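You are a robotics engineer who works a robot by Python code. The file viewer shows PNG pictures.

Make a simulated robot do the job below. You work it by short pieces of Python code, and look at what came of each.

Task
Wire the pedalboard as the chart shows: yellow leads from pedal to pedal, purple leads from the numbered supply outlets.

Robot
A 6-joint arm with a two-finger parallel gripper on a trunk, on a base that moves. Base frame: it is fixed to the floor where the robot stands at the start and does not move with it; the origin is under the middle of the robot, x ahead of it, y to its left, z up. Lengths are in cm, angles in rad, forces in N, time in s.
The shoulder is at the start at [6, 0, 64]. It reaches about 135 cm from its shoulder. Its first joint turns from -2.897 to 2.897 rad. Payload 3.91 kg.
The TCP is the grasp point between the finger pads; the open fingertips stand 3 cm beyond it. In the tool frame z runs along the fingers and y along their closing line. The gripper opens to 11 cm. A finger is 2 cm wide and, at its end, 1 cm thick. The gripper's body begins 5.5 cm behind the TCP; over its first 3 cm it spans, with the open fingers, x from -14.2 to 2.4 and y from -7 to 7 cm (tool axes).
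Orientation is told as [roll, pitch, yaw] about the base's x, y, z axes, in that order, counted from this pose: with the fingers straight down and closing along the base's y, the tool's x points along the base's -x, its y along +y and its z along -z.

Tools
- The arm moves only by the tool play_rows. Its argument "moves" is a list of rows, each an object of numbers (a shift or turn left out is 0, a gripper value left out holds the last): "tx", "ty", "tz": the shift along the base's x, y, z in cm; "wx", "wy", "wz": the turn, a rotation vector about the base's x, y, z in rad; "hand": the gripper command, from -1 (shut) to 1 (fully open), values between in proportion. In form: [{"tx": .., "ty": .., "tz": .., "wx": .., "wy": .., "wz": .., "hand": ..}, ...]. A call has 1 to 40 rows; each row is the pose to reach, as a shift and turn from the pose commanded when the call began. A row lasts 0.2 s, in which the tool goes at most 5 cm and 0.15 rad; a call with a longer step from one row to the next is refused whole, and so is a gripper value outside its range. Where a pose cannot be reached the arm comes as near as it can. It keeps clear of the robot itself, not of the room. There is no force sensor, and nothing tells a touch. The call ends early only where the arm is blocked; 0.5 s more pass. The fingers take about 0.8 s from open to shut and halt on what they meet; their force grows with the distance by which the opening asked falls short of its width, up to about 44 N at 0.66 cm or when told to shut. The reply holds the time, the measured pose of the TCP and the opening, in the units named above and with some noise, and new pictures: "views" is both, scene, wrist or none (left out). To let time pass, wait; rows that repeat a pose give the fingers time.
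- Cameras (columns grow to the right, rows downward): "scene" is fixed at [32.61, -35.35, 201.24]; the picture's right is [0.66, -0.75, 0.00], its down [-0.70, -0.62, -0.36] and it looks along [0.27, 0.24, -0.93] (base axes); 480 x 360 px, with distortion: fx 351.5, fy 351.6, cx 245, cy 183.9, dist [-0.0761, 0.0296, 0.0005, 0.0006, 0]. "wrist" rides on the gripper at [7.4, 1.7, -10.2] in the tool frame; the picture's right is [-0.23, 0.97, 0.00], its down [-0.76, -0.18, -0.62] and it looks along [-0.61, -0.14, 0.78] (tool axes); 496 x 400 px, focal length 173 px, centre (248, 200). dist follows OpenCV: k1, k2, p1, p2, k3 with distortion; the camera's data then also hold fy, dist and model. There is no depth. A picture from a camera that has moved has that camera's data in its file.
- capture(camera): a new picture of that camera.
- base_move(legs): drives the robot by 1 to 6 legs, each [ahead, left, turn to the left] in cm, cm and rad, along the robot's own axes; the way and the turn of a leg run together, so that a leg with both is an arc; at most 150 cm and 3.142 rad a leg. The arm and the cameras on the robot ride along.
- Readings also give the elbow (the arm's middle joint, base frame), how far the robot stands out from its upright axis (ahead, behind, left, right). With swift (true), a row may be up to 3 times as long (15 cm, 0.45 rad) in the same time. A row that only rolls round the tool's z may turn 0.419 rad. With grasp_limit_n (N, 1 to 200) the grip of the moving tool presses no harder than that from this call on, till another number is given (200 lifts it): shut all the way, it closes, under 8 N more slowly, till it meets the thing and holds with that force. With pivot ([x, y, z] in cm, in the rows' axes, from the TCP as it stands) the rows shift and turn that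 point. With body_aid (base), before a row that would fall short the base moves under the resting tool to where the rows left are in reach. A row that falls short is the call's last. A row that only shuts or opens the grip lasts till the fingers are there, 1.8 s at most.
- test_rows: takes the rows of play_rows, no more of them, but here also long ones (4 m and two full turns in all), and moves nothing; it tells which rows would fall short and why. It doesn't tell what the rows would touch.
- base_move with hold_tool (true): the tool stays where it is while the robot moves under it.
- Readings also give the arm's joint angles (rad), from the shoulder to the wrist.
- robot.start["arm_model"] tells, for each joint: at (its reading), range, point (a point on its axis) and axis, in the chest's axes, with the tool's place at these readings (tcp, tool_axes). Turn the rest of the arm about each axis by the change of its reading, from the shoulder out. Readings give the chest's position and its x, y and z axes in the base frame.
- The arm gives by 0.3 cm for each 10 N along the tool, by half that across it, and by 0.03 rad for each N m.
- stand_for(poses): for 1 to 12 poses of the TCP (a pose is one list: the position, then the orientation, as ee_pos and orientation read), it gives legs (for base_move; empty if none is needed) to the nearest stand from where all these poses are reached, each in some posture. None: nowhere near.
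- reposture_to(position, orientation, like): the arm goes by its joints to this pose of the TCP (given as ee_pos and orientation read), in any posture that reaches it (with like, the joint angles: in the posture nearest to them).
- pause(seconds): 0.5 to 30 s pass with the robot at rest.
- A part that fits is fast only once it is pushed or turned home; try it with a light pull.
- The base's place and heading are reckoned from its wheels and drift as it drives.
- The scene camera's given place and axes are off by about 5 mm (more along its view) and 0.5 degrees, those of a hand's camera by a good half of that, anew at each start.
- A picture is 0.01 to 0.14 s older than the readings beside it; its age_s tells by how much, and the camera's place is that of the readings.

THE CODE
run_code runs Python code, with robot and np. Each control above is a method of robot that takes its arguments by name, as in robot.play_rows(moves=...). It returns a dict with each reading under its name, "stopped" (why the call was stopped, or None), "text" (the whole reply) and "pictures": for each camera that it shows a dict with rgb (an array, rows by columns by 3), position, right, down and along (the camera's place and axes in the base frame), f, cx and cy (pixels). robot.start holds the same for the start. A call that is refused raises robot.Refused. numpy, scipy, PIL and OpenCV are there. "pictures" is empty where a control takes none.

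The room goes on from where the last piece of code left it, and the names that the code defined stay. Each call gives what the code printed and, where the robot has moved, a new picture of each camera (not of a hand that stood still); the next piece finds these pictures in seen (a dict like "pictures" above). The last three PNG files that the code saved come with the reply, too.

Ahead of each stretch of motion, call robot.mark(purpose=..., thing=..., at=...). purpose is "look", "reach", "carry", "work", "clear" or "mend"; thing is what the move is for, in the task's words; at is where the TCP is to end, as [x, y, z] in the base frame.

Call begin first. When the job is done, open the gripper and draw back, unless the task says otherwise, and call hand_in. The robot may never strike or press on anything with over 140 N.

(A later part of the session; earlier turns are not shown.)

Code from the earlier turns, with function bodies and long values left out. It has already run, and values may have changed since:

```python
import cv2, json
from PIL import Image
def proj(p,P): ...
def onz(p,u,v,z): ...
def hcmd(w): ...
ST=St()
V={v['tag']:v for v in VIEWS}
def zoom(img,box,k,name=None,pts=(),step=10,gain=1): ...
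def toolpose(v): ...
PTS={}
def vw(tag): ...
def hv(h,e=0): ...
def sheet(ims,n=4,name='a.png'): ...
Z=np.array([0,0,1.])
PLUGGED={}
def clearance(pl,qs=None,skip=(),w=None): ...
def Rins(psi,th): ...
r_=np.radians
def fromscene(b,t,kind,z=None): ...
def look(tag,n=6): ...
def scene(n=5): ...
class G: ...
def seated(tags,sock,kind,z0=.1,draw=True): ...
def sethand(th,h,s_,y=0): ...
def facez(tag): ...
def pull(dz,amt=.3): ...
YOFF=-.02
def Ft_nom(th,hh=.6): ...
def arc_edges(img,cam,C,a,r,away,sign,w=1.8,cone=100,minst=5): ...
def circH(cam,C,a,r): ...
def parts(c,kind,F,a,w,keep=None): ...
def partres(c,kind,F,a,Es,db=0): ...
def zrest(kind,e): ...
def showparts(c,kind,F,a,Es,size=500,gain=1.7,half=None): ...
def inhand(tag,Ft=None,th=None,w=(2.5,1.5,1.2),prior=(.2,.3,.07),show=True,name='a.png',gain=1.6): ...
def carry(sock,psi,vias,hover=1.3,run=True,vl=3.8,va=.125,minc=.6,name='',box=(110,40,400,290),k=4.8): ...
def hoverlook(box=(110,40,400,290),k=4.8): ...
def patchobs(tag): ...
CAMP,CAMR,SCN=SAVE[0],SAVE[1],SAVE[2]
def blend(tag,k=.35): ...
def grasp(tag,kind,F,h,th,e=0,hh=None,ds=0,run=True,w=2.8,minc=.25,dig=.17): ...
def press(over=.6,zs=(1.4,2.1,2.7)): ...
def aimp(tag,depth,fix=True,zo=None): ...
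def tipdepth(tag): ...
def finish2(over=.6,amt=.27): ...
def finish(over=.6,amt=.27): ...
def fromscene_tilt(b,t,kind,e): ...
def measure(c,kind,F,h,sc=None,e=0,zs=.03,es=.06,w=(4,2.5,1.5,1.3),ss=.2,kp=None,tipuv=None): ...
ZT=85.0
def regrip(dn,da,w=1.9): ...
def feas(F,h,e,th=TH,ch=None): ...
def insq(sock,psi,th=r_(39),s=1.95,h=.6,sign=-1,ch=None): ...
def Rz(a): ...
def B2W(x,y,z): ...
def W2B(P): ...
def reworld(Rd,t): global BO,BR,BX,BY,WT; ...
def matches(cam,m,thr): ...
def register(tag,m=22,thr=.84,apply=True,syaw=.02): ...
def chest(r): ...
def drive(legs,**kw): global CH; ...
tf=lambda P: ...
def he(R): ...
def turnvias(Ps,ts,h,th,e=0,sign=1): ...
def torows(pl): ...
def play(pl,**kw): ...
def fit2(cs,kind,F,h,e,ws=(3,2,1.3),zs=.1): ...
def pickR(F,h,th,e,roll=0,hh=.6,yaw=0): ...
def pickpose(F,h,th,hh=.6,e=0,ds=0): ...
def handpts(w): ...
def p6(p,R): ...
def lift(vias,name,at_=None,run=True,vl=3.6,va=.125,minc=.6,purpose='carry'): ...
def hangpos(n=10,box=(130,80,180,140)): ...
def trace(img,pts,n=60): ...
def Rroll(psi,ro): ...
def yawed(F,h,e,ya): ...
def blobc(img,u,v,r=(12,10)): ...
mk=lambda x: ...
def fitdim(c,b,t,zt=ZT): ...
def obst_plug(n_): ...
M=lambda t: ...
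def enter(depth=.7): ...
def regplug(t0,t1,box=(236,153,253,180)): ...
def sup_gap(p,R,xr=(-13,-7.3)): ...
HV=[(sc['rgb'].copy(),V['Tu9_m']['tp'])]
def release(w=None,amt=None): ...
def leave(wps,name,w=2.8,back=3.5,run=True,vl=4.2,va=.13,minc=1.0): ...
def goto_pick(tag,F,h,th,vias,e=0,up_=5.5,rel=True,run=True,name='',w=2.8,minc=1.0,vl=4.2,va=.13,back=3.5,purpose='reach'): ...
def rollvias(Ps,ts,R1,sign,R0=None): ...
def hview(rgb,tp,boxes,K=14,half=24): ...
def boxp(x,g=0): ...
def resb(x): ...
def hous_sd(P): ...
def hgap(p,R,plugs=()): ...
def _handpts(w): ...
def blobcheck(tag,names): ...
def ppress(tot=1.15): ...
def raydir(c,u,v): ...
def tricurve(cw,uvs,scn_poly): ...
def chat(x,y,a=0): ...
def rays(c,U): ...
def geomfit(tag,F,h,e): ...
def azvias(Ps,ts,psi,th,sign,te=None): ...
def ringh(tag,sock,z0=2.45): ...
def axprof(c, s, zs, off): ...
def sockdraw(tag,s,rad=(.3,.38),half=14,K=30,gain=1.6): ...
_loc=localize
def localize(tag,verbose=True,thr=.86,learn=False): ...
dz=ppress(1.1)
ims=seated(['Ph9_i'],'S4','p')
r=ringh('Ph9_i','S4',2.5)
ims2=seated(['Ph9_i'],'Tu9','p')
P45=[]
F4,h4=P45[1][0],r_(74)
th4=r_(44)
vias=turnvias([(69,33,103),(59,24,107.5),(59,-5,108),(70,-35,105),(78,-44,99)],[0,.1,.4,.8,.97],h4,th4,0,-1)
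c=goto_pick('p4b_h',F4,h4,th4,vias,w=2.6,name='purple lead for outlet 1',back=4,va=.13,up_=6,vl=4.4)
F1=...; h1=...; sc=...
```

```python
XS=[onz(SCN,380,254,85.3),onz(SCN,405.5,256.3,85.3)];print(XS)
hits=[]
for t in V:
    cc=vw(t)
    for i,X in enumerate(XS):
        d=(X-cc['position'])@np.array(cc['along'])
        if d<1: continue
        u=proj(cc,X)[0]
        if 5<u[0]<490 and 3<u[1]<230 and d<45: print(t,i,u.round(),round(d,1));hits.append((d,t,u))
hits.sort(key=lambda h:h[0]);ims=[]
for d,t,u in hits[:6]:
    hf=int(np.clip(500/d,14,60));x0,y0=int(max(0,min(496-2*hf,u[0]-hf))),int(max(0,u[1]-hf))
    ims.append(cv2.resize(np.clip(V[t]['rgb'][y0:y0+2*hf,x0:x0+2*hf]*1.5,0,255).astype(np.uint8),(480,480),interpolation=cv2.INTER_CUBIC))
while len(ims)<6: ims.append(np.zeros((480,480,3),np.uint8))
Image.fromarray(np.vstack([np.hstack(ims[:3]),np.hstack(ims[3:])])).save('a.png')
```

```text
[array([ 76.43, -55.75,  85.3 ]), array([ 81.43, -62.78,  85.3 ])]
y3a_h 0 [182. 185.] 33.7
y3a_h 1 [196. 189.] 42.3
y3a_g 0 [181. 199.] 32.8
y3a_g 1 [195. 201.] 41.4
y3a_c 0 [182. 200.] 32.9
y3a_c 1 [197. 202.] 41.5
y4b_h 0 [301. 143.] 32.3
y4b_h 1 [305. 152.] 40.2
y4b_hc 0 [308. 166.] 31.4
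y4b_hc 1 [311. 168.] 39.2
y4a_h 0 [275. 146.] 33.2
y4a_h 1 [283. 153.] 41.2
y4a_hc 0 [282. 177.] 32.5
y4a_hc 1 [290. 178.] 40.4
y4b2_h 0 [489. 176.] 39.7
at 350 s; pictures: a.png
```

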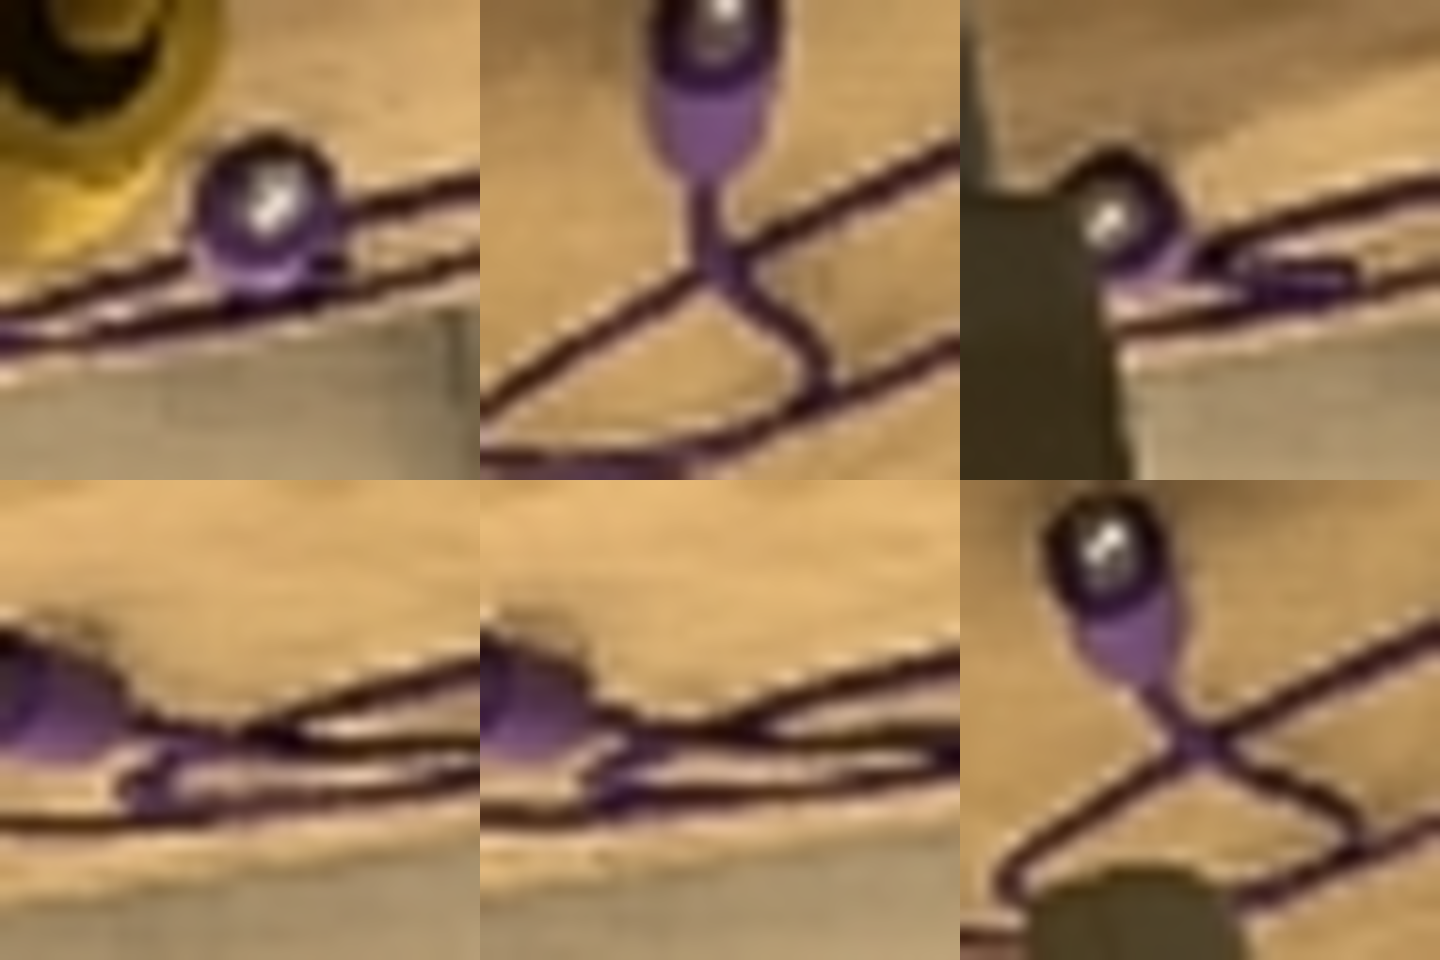

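```python
c=vw('p4b_h');zoom(np.clip(c['rgb']*1.5,0,255),(150,0,270,135),8,'b.png',step=10)
im=c['rgb'].astype(float);pu=(im[...,2]-im[...,1])/(im.sum(2)+30)
for v in(1,8,16,25,35,45,55,65,75,85,108,112):
    idx=np.where(pu[v,185:250]>-.01)[0]+185;idx=idx[idx>190+v*.2];u0,u1=idx[0],idx[-1];uc=(u0+u1)/2
    g=im[v-1 if v>0 else 0:v+2,:,0].mean(0);bg=g[u0-16:u0-12].mean();pr=(g[u0-12:u0]/bg)
    P=onz(c,uc,v,85.4);k=173/((P-c['position'])@np.array(c['along']))
    print(v,'dist behind',round(-(P-F1)@hv(h1),1),'px/cm',round(k,1),'w',u1-u0+1,pr.round(2))
# scene pictures taken earlier, for the plan view
scv=dict(SCN);scv['rgb']=HV[2][0]
g=scv['rgb'].astype(float).sum(2);pl_=[]
for v in range(230,262,2):
    uc=362.5+(v-227.5)*.66;x0=int(round(uc));a=g[v,x0-4:x0+5];w=np.clip(np.median(a)*.97-a,0,None);pl_.append(((w*np.arange(x0-4,x0+5)).sum()/w.sum(),v))
A=tricurve(c,[(float((np.where(pu[v,195:240]>-.01)[0]+195).mean()),v) for v in(85,65,45,25,8,1)],pl_[:11])
```

```text
1 dist behind 9.2 px/cm 21.1 w 9 [0.95 0.94 0.92 0.92 0.9  0.89 0.86 0.85 0.63 0.46 0.38 0.36]
8 dist behind 8.9 px/cm 20.4 w 9 [0.97 0.95 0.96 0.96 0.95 0.9  0.88 0.86 0.78 0.61 0.35 0.24]
16 dist behind 8.6 px/cm 19.7 w 8 [0.99 0.97 0.96 0.94 0.91 0.88 0.85 0.84 0.5  0.33 0.3  0.3 ]
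25 dist behind 8.2 px/cm 18.8 w 8 [0.99 0.97 0.94 0.91 0.88 0.87 0.83 0.79 0.72 0.37 0.25 0.25]
35 dist behind 7.7 px/cm 17.8 w 8 [0.97 0.96 0.95 0.94 0.92 0.88 0.85 0.79 0.61 0.44 0.31 0.29]
45 dist behind 7.1 px/cm 16.8 w 8 [1.01 1.   1.   0.99 0.98 0.97 0.92 0.89 0.74 0.46 0.35 0.32]
55 dist behind 6.5 px/cm 15.9 w 7 [1.03 1.01 0.99 0.98 0.96 0.95 0.92 0.89 0.83 0.48 0.31 0.3 ]
65 dist behind 5.7 px/cm 14.9 w 7 [1.01 1.01 1.02 1.05 1.06 1.04 1.02 0.98 0.92 0.7  0.44 0.37]
75 dist behind 4.9 px/cm 13.9 w 6 [1.04 1.05 1.04 1.02 1.01 1.   0.95 0.84 0.78 0.65 0.54 0.45]
85 dist behind 4.0 px/cm 12.9 w 6 [1.04 1.03 1.02 1.05 1.08 1.06 1.03 0.97 0.88 0.81 0.71 0.64]
108 dist behind 1.0 px/cm 10.6 w 14 [1.01 1.01 0.98 0.94 0.93 0.92 0.91 0.86 0.8  0.71 0.6  0.56]
112 dist behind 0.4 px/cm 10.2 w 13 [0.99 0.98 0.97 0.95 0.94 0.92 0.9  0.87 0.83 0.78 0.73 0.74]
(224.5, 85) board [-14.5 -59.3] h -5.7 miss 0.7
(218.0, 65) board [-15.  -60.4] h -6.3 miss 0.0
(212.5, 45) board [-15.6 -61.5] h -6.5 miss 0.0
(207.5, 25) board [-16.2 -62.5] h -6.4 miss 0.0
(203.0, 8) board [-16.6 -63.1] h -6.5 miss 0.0
(202.0, 1) board [-16.8 -63.3] h -6.4 miss 0.0
at 350 s; pictures: b.png
```

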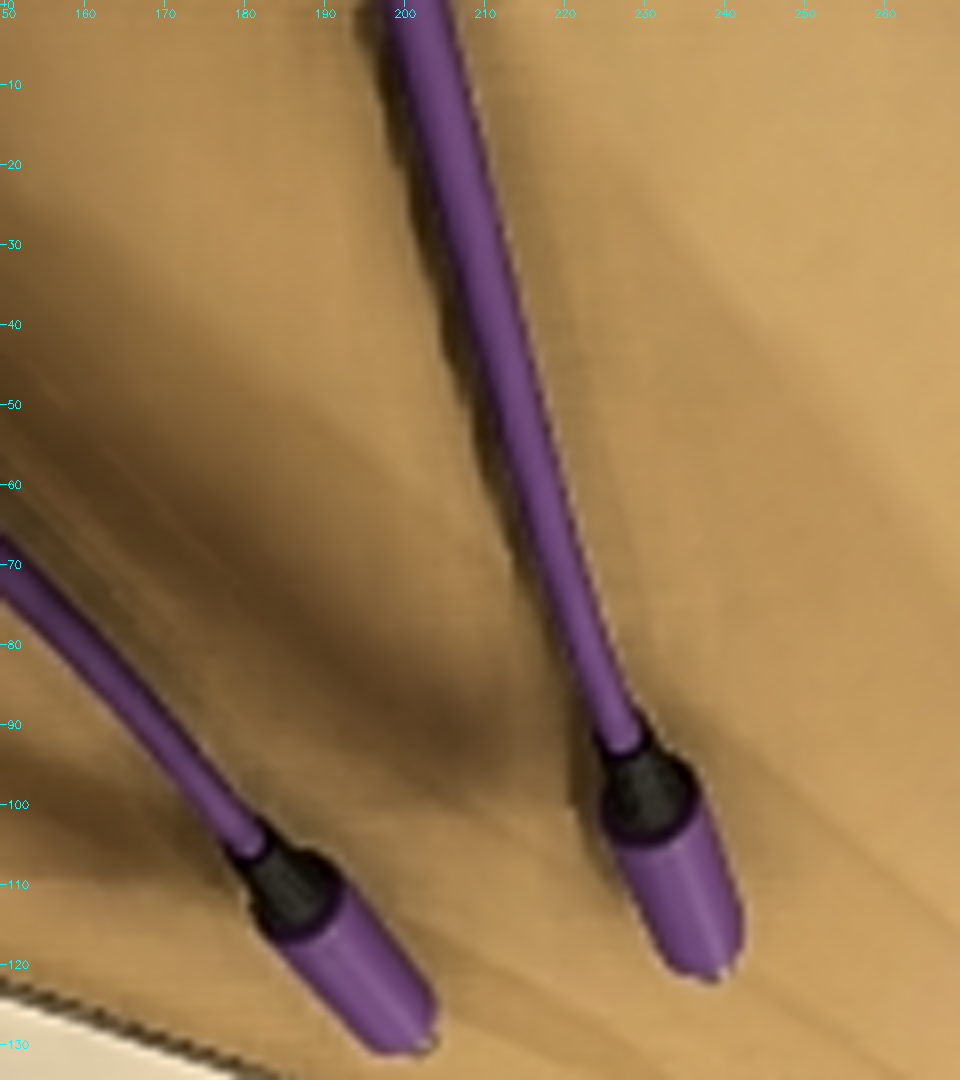

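```python
Fa1,ha1,ea1=measure(c,'p',P45[0][0]+[.2,.1,0],r_(74),e=r_(-1),ss=.3,es=.04,w=(5,3,2,1.5,1.3))
Fa1,ha1,ea1=measure(c,'p',Fa1,ha1,e=r_(-1),ss=.3,es=.05,w=(2,1.5,1.3))
P4B=(F1,h1)
grasp('p4b_h','p',Fa1,ha1,r_(44),ea1,w=2.6,dig=.2,minc=.5,ds=0,run=False)
g=c['rgb'].astype(float).sum(2)
for u in(40,80,140,180,220):
    col=g[60:170,u];v=60+np.argmin(col[1:-1]-(col[:-2]+col[2:])/2*0-np.convolve(col,np.ones(9)/9,'same')[1:-1]+1e3*((np.arange(108)<5)|(np.arange(108)>102)|(np.abs(np.arange(108)+61-(71+u*.338))>5)))+1;print(u,v,W2B(onz(c,u,v,ZT+.1)))
```

```text
fit F [ 84.84 -44.    85.67] heading 75.9 elev 2.6 over rest 0.01 along shift -0.04 [73, 0, 15] []
fit F [ 84.83 -44.    85.68] heading 75.9 elev 2.8 over rest 0.01 along shift -0.0 [74, 0, 15] []
h 0.79 offset [-0.2   0.02  0.27] [(-0.2, 'tip', 'table', 4), (1.38, 'finger', 'table', 4), (1.97, 'tip', 'gusset', 4), (2.18, 'camera', 'table', 4), (2.29, 'finger', 'gusset', 4)]
40 86 [ -5.73 -67.53  85.1 ]
80 99 [ -5.83 -65.64  85.1 ]
140 120 [ -5.81 -61.53  85.1 ]
180 133 [ -5.97 -57.43  85.1 ]
220 147 [ -6.   -51.02  85.1 ]
at 350 s; pictures: scene, wrist, a.png
```

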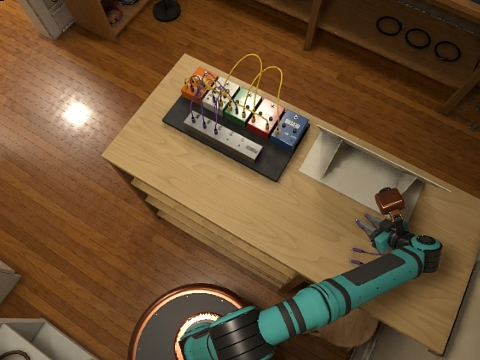

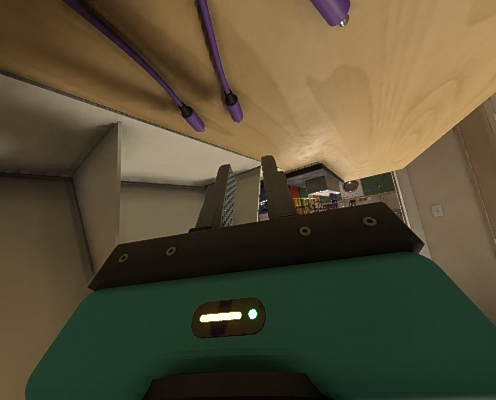

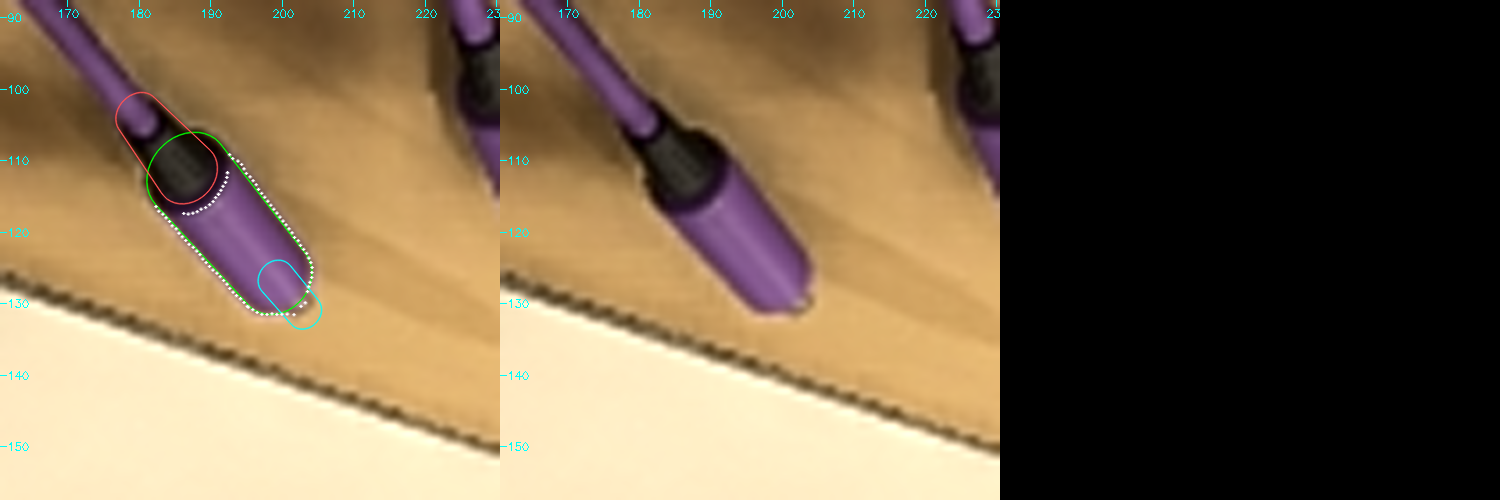

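```python
Fa1=np.array([*(Fa1+hv(ha1)*.14)[:2],85.56])
robot.mark(purpose='reach',thing='purple lead for outlet 1',at=pickpose(Fa1,ha1,r_(44),.76)[0].tolist())
c=grasp('p4b_h','p',Fa1,ha1,r_(44),0,w=2.6,dig=.2,minc=.5,ds=0)
if c:
    F_,t_,_=geomfit('p4b_hc',Fa1,ha1,0);zoom(np.clip(c['rgb']*1.5,0,255),(100,0,420,200),4,'b.png',step=20)
```

```text
h 0.76 offset [-0.2   0.02  0.27] [(-0.2, 'tip', 'table', 4), (1.47, 'finger', 'table', 4), (1.94, 'tip', 'gusset', 4), (2.26, 'finger', 'gusset', 4), (2.82, 'palm', 'gusset', 4)]
t 352.2 pos [84.15, -47.08, 87.88] err [-0.12 -0.    0.55] rot err(deg) [ 0.09 -0.15  0.57] grip 0.97 q [ 0.44  0.3   0.    1.67  0.79  1.43 -2.  ] stopped None
actual-cmd [-0.01 -0.04  0.55]
p4b_hc in hand: theta 44.5 h 0.619 s 1.888 tip [-1.43 -0.02  4.59] [28, 14, 4]
geom: th 43.9 h 0.48 s 1.84 y 0.17
p4b_hc in hand: theta 45.4 h 0.512 s 1.665 tip [-1.22 -0.02  4.47] [23, 7, 17]
at 352 s; pictures: scene, wrist, a.png, b.png
```

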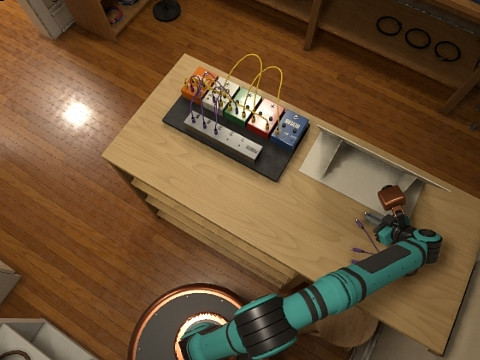

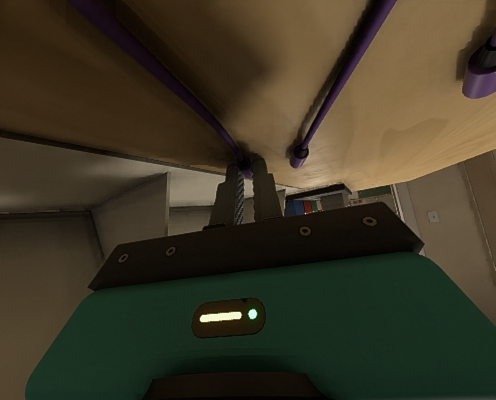

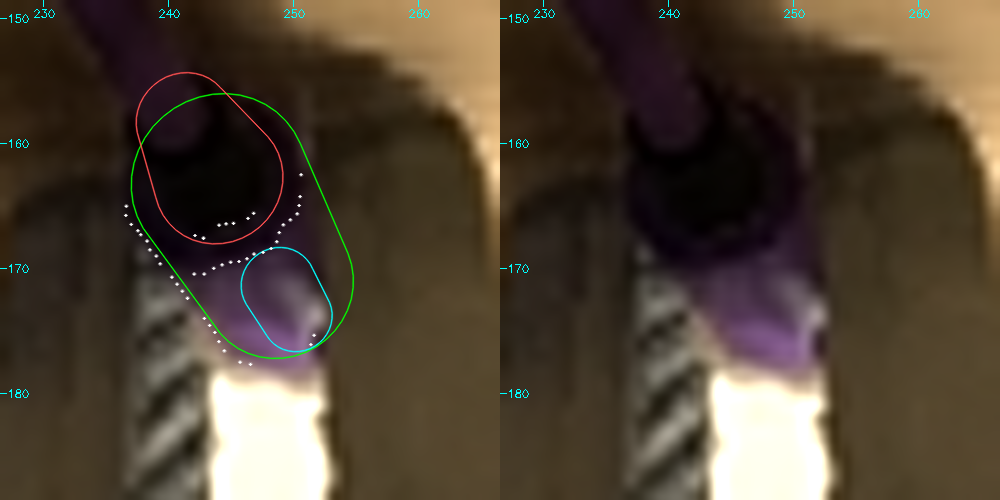

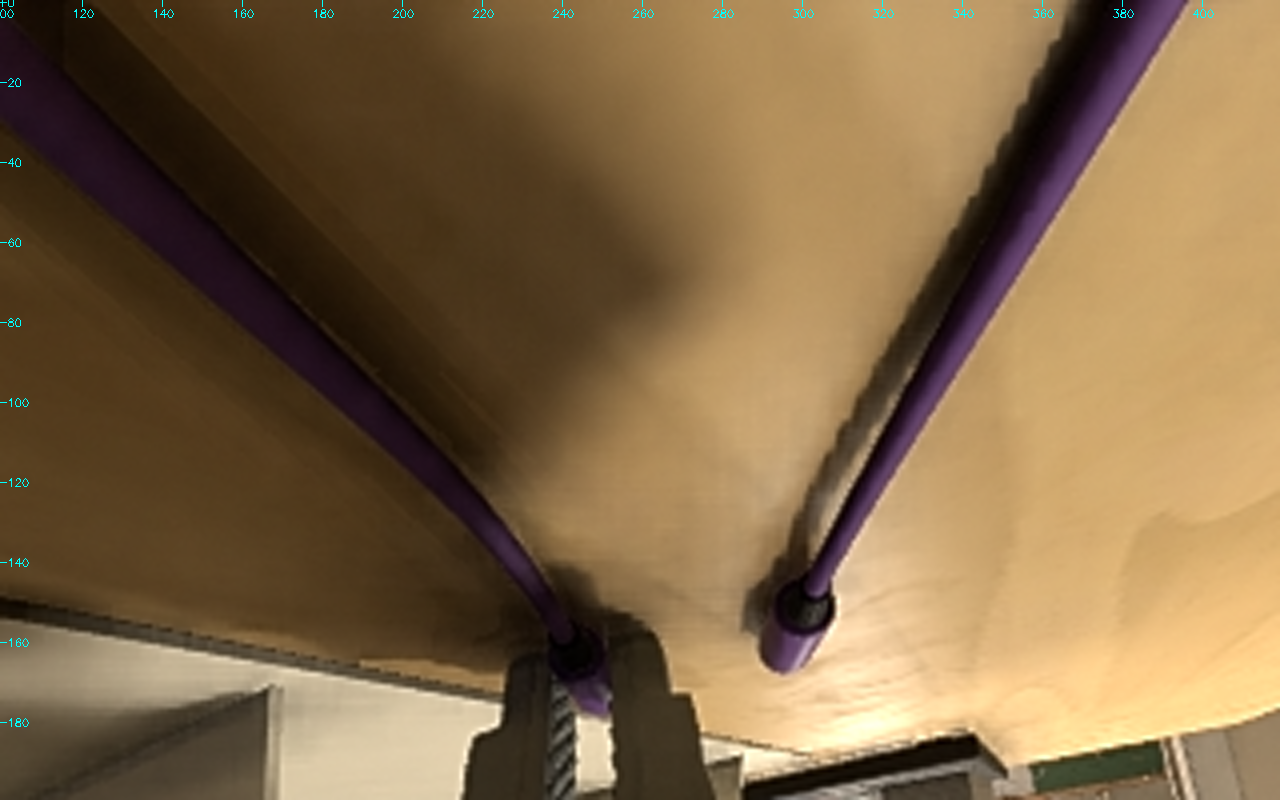

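```python
sethand(45,.51,1.8,YOFF);print(he(ST.R))
vv=[((84.5,-44,88.6),Rins(r_(256),r_(-44))),((80,-45,95),Rins(r_(262),r_(-32))),((72.5,-41,103),Rins(r_(285),r_(-4))),((66,-28,107),Rins(r_(310),r_(22)))]
if lift(vv,'purple lead into supply outlet 1',at_=PTS['S1']+Z*3,vl=3.0,minc=1.5):
    c=look('p4_up');sc=scene(8);zoom(sc['rgb'],(250,150,450,320),6,'c.png');zoom(c['rgb'],(0,0,496,300),2.6,'b.png',step=20)
    inhand('p4_up',prior=(.15,.3,.03),w=(1.8,1.5,1.3),gain=1.4)
```

```text
(np.float64(-104.08821422609205), np.float64(-46.00000000000001))
16 rows; ik 0.01 q [-0.17 -0.19  0.    1.72 -0.33  1.42 -2.08] max [0.78 1.62 2.1 ] min q6 1.42 dq 0.1 [(3.05, 'housing', 'chart', 1), (3.95, 'tip', 'table', 0), (4.32, 'tip', 'gusset', 0)]
t 356.6 pos [65.4, -27.2, 110.97] err [-0.02  0.14  0.11] rot err(deg) [-0.54  0.73 -0.07] grip 0.97 q [-0.18 -0.18  0.    1.71 -0.34  1.44 -2.07] stopped None
p4_up in hand: theta 45.1 h 0.541 s 1.544 tip [-1.15 -0.02  4.38] [18, 18, 15]
at 357 s; pictures: scene, wrist, c.png, b.png, a.png
```

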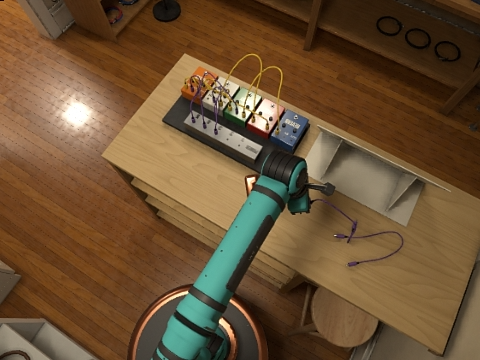

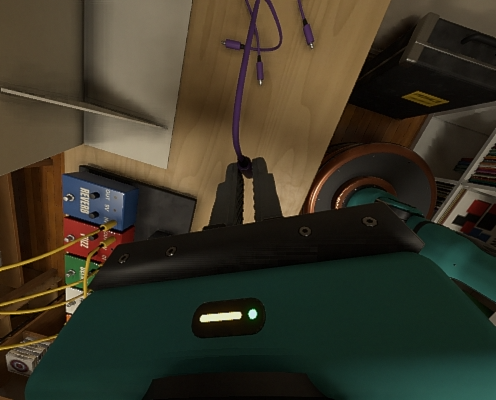

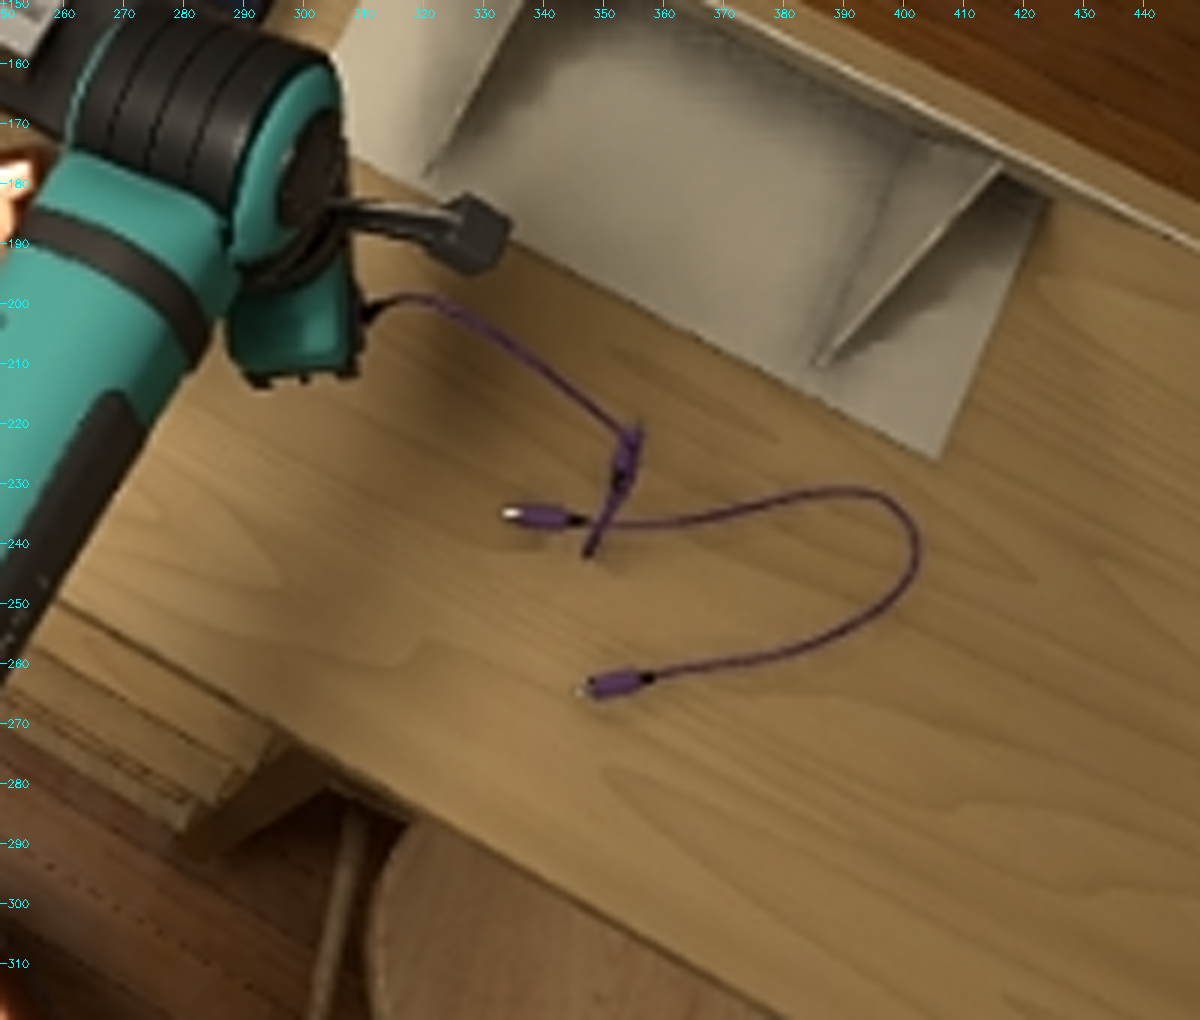

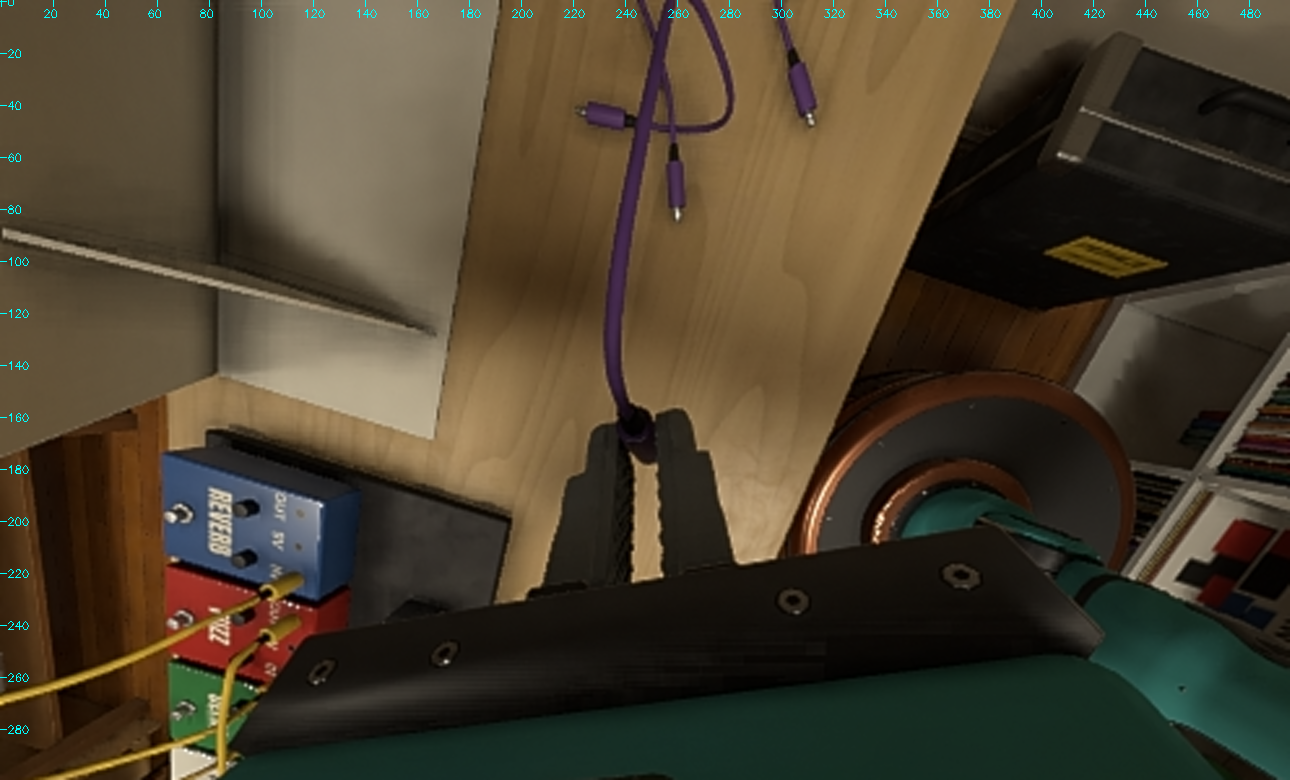

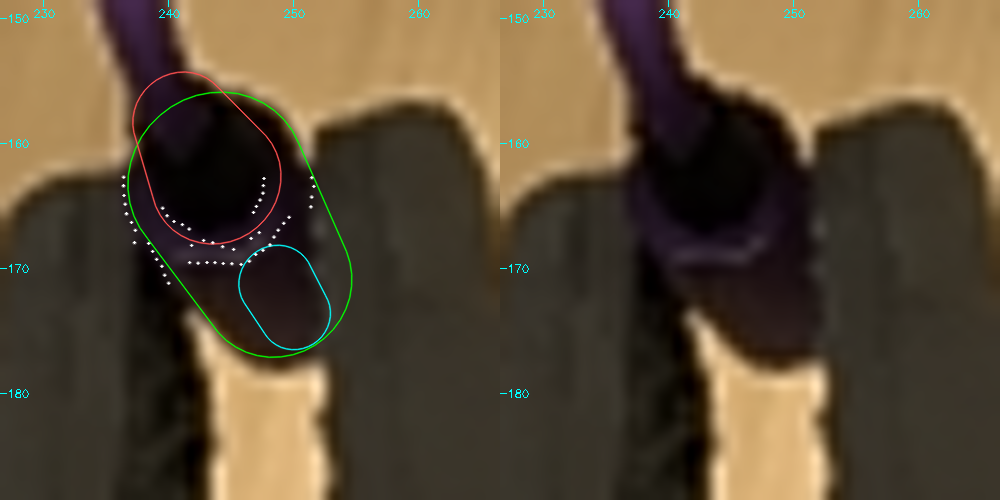

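```python
psi=r_(8);OFFI=np.array([-.08,.2,0.05])
vias=azvias([(63.5,-14,106),(66,0,101),(71.3,4.1,97.3)],[.45,.9,1],psi,G.th,+1)
if carry('S1',psi,vias,hover=1.3,name='purple lead into supply outlet 1',va=.12,minc=.5,vl=3.0,box=(190,90,430,300),k=5):
    blobcheck('S1_i',['S2','Fu9','Re9'])
```

```text
15 rows; ik 0.02 [0.] q [-0.62 -0.07  0.    1.95 -0.6   0.63 -2.28] [-0.63 -0.06  0.    1.98 -0.64  0.6  -2.23] max [0.6  1.4  2.31] dq 0.08 
 [(2.6, 'tip', 'supply', 13), (4.33, 'finger', 'supply', 13), (5.76, 'housing', 'table', 13), (7.34, 'finger', 'plugS3', 13)] plug (1.27, 'supply') 
 seated [(0.4, 'tip', 'supply', 0), (2.16, 'finger', 'supply', 0), (3.56, 'housing', 'table', 0), (5.4, 'tip', 'board', 0), (6.39, 'finger', 'plugS3', 0)]
t 360.8 pos [71.12, 4.2, 96.87] err [-0.17  0.17  0.12] rot err(deg) [-0.63  0.11 -0.32] grip 0.97 q [-0.64 -0.07  0.    1.95 -0.62  0.65 -2.26] stopped None
loc S1_i 15 pts, median err 0.15 corr [-0.02  0.05 -0.09] [-0.01 -0.01 -0.07] actual-cmd [-0.14  0.21  0.03] [-0.72  0.03 -0.44]
S1_i in hand: theta 46.9 h 0.569 s 1.474 tip [-1.16 -0.02  4.24] [60, 22, 17]
S2 [0.08 0.03] [-0.   -0.01]; Fu9 [-0.09 -0.47] [0.06 0.01]; Re9 [-0.16 -0.69] [0.08 0.01];
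at 363 s; pictures: scene, wrist, a.png, b.png, c.png
```

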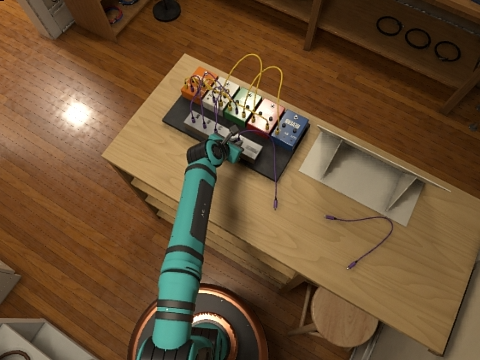

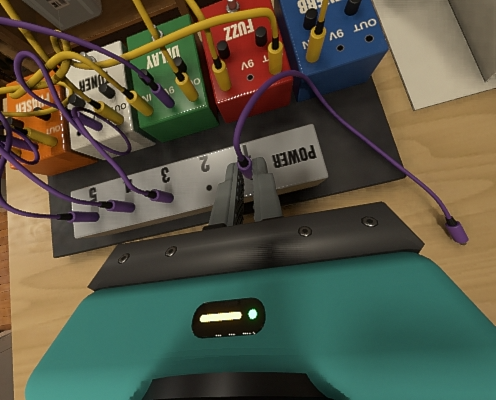

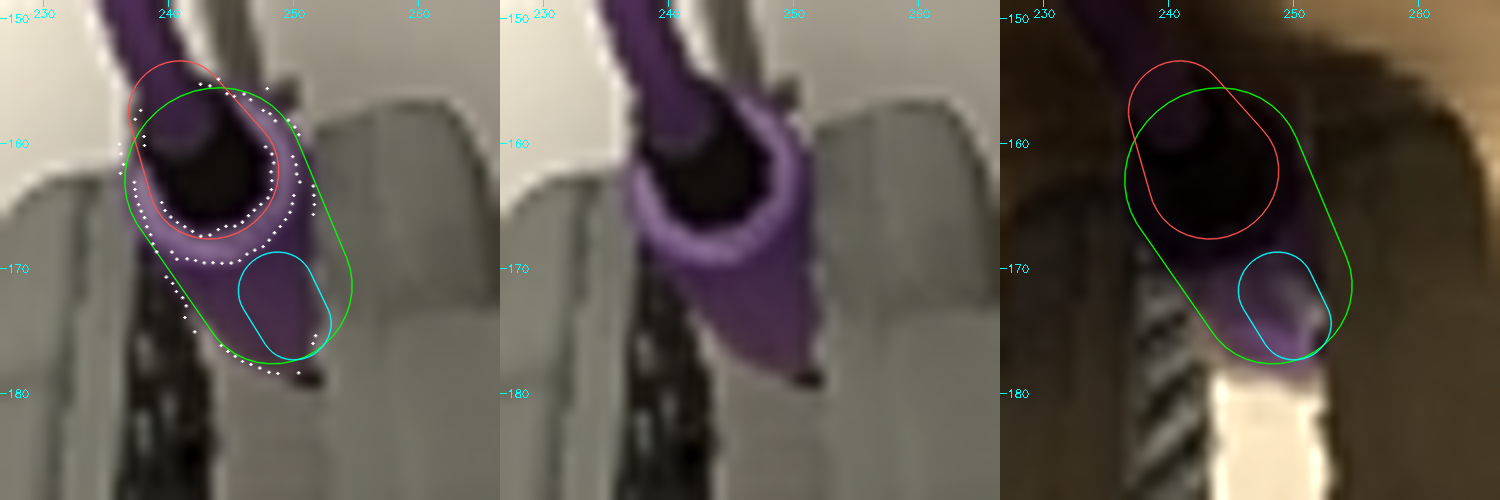

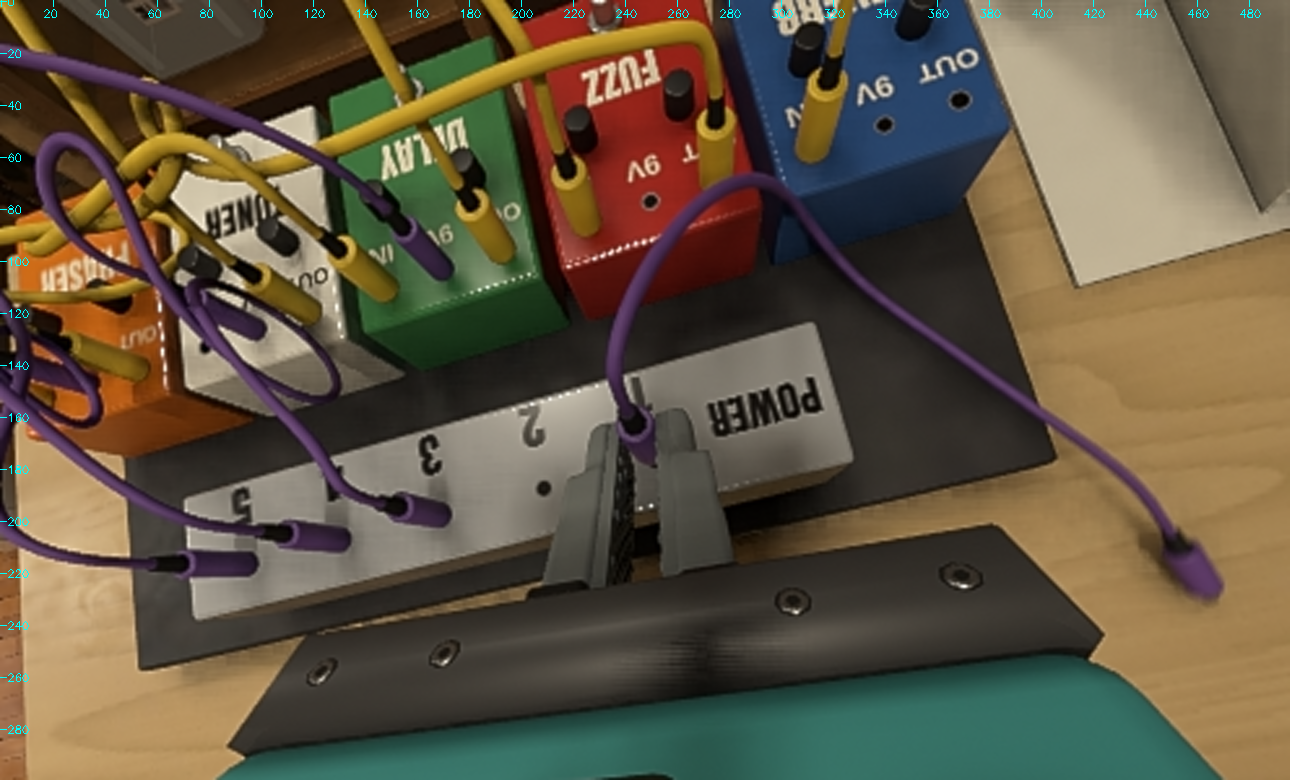

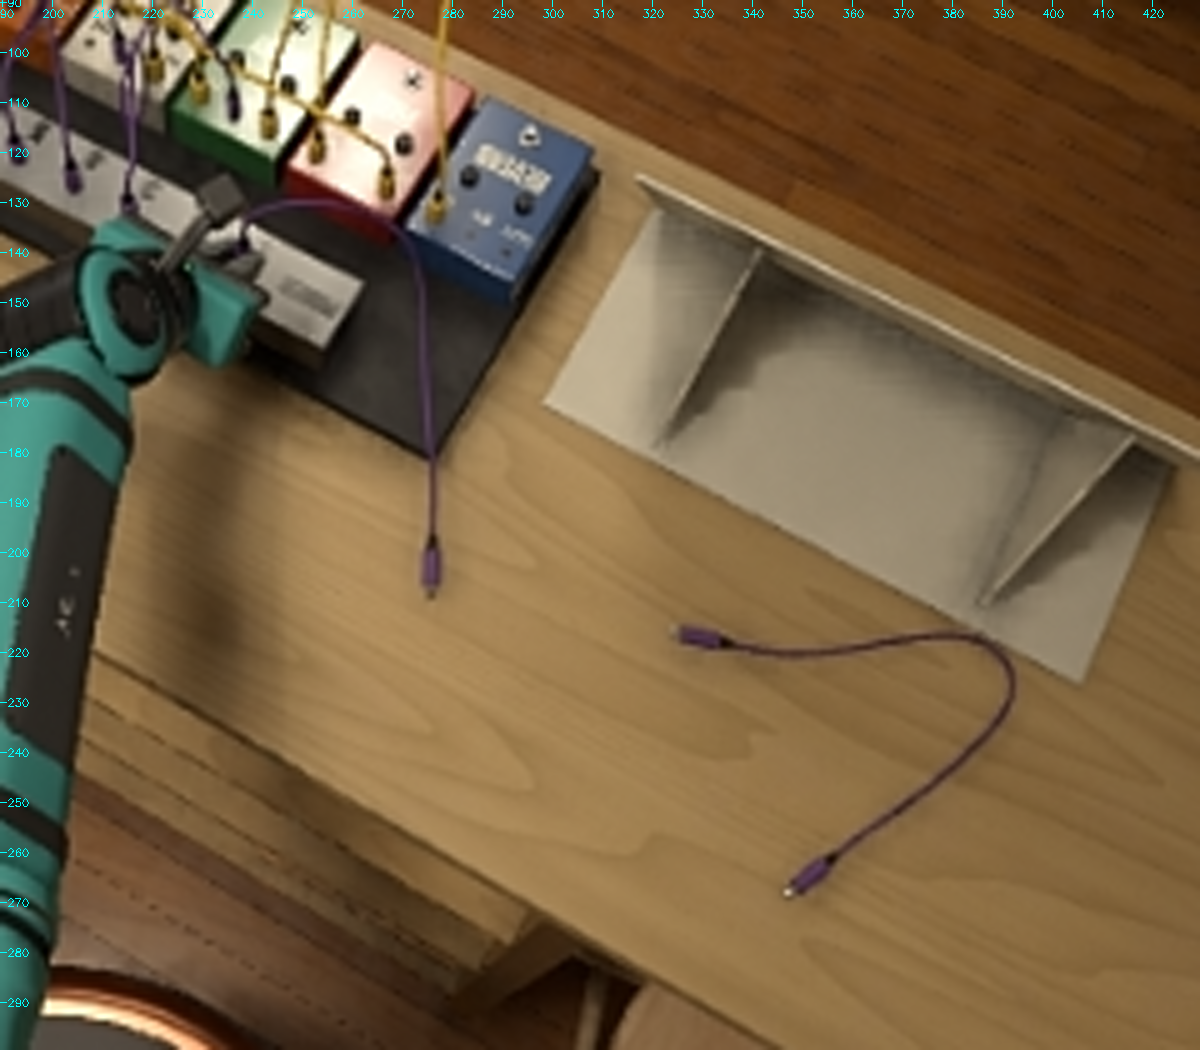

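```python
sethand(48,.505,1.84,YOFF+.01)
dz=enter(.5);print(regplug('S1_i','S1_j'))
```

```text
tip-socket at hover [-0.2  -0.09  1.26]
t 364.8 pos [71.18, 4.23, 94.88] err [-0.09  0.19  0.11] rot err(deg) [-1.02 -0.42 -0.51] grip 0.97 q [-0.64 -0.07  0.    2.   -0.75  0.57 -2.12] stopped None
loc S1_j 13 pts, median err 0.15 corr [-0.05  0.    0.05] [-0.08 -0.05  0.01] actual-cmd [-0.16  0.24  0.15] [-1.01 -0.48 -0.49]
S1_j tip-socket [ 0.01  0.   -0.45] face over top 0.5
held back by 0.03
[[ 0.01 -0.23]
 [ 0.02 -0.03]]
at 365 s; pictures: scene, wrist
```

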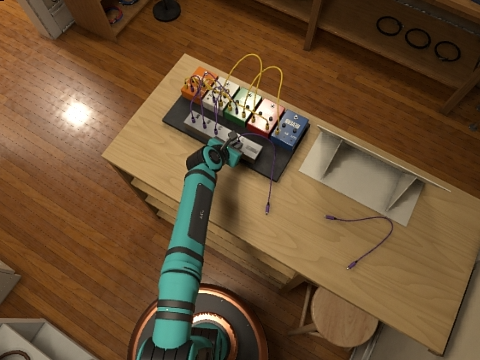

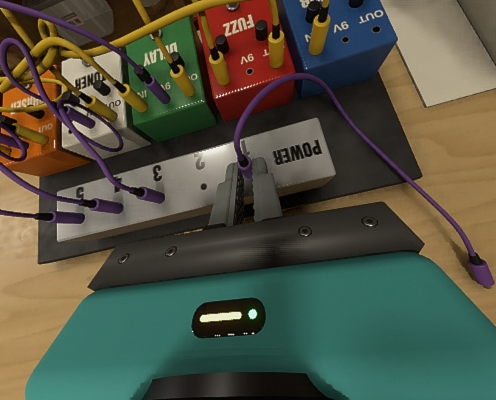

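```python
dz=ppress(1.3);print(clearance([(*V['S1_k']['tp'],0)],w=1.05)[:3])
F_,t_,ims=inhand('S1_k',prior=(.15,.3,.03),w=(1.8,1.5,1.3),gain=1.3)
print(ringh('S1_k','S1',2.5)[:2],ringh('S1_j','S1',3.1)[:2])
zoom(vw('S1_k')['rgb'],(190,120,320,220),9,'b.png',step=10)
```

```text
t 369.5 pos [71.0, 4.18, 94.33] err [-0.27  0.14  0.86] rot err(deg) [-0.53 -1.17 -0.37] grip 0.97 q [-0.64 -0.07  0.    2.01 -0.79  0.55 -2.08] stopped None
loc S1_k 11 pts, median err 0.14 corr [ 0.03  0.04 -0.02] [ 0.02 -0.   -0.03] actual-cmd [-0.21  0.19  0.83] [-0.51 -1.23 -0.38]
S1_k tip-socket [ 0.02 -0.   -1.04] face over top -0.09
went down 0.59 deflection 0.71 [[-0.0, 0.02], [-0.03, -0.16]]
[(0.27, 'tip', 'supply', 0), (1.93, 'finger', 'supply', 0), (2.31, 'housing', 'table', 0)]
S1_k in hand: theta 48.5 h 0.554 s 1.518 tip [-1.22 -0.02  4.22] [56, 21, 16]
(0.07, [59, 22, 0]) (0.68, [51, 22, 16])
at 370 s; pictures: scene, wrist, a.png, b.png
```

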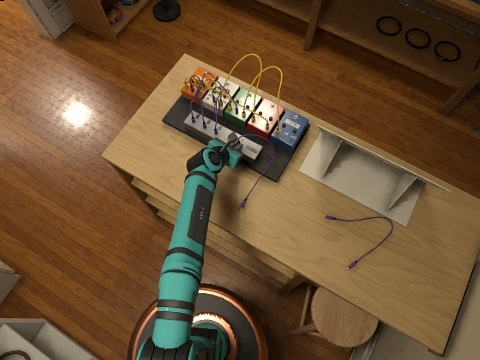

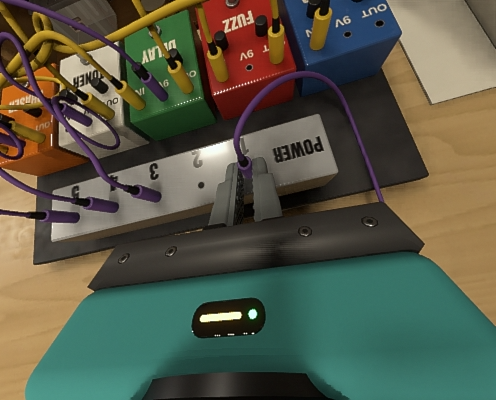

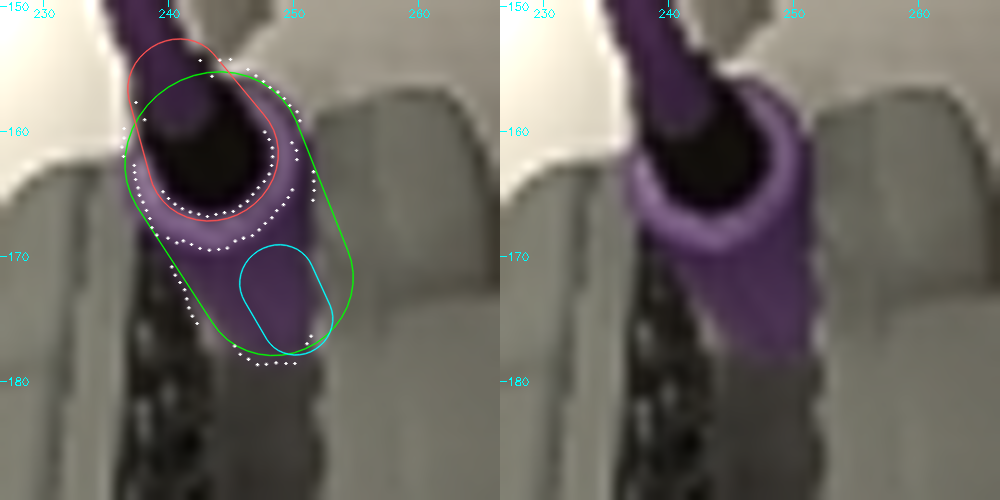

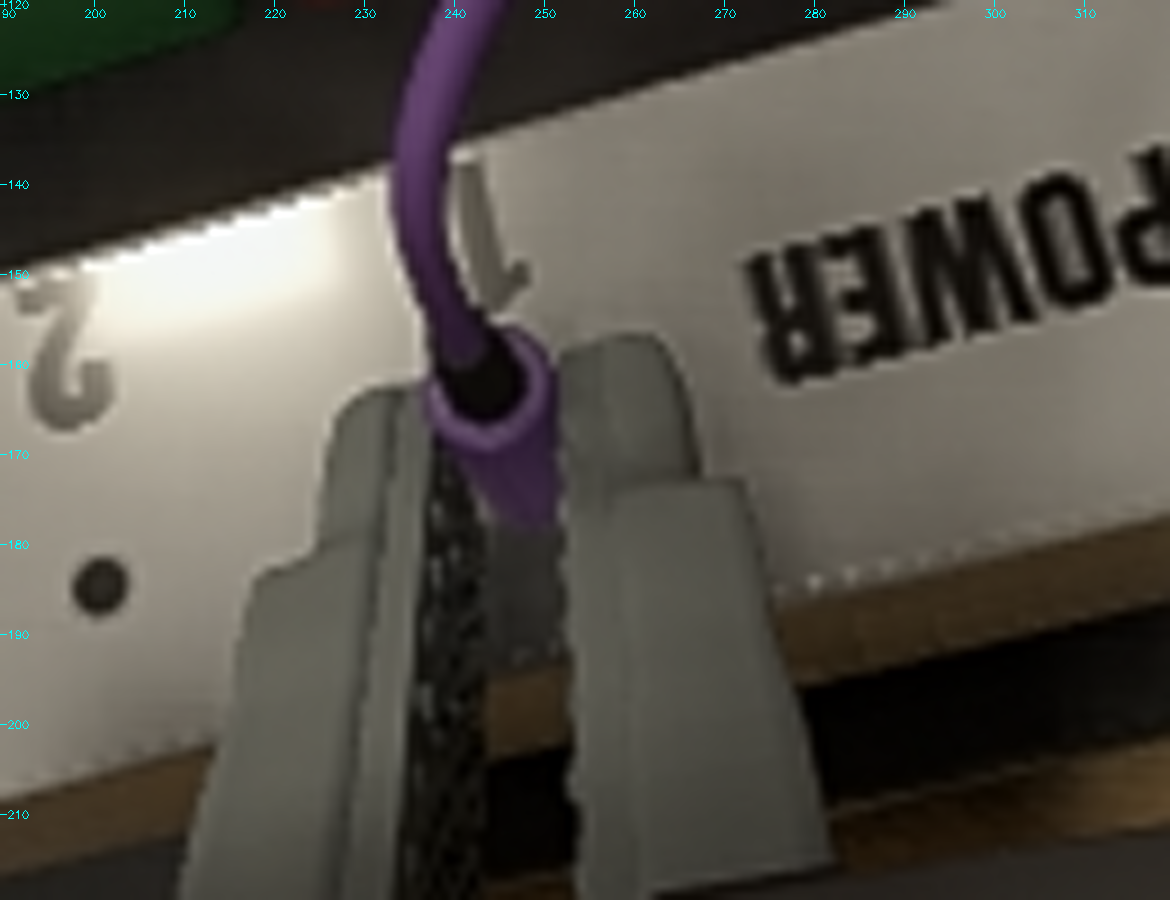

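```python
mv=pull(dz,.26);print(regplug('S1_k','S1_m'),ringh('S1_m','S1',2.5)[:2])
sc=scene(4);sc2=scene(4);zoom(sc2['rgb'],(190,110,320,240),8,'c.png');print(np.abs(sc['rgb'].astype(float)-sc2['rgb'])[170:230,215:280].max(),robot.capture(camera='scene')['text'][:200])
```

```text
t 374.0 pos [71.25, 4.18, 94.26] err [-0.02  0.14 -0.18] rot err(deg) [-0.77 -0.27 -0.32] grip 0.97 q [-0.64 -0.07  0.    2.01 -0.75  0.56 -2.12] stopped None
loc S1_m 11 pts, median err 0.12 corr [-0.07  0.03 -0.03] [-0.02  0.02 -0.01] actual-cmd [-0.15  0.2  -0.1 ] [-0.76 -0.22 -0.31]
S1_m tip-socket [ 0.01 -0.01 -1.04] face over top -0.09
pull: plug rose by -0.006 of 0.26
[[ 0.01  0.01]
 [-0.   -0.07]] (0.14, [55, 22, 16])
64.25 taken
at 379 s; pictures: scene, wrist, c.png
```

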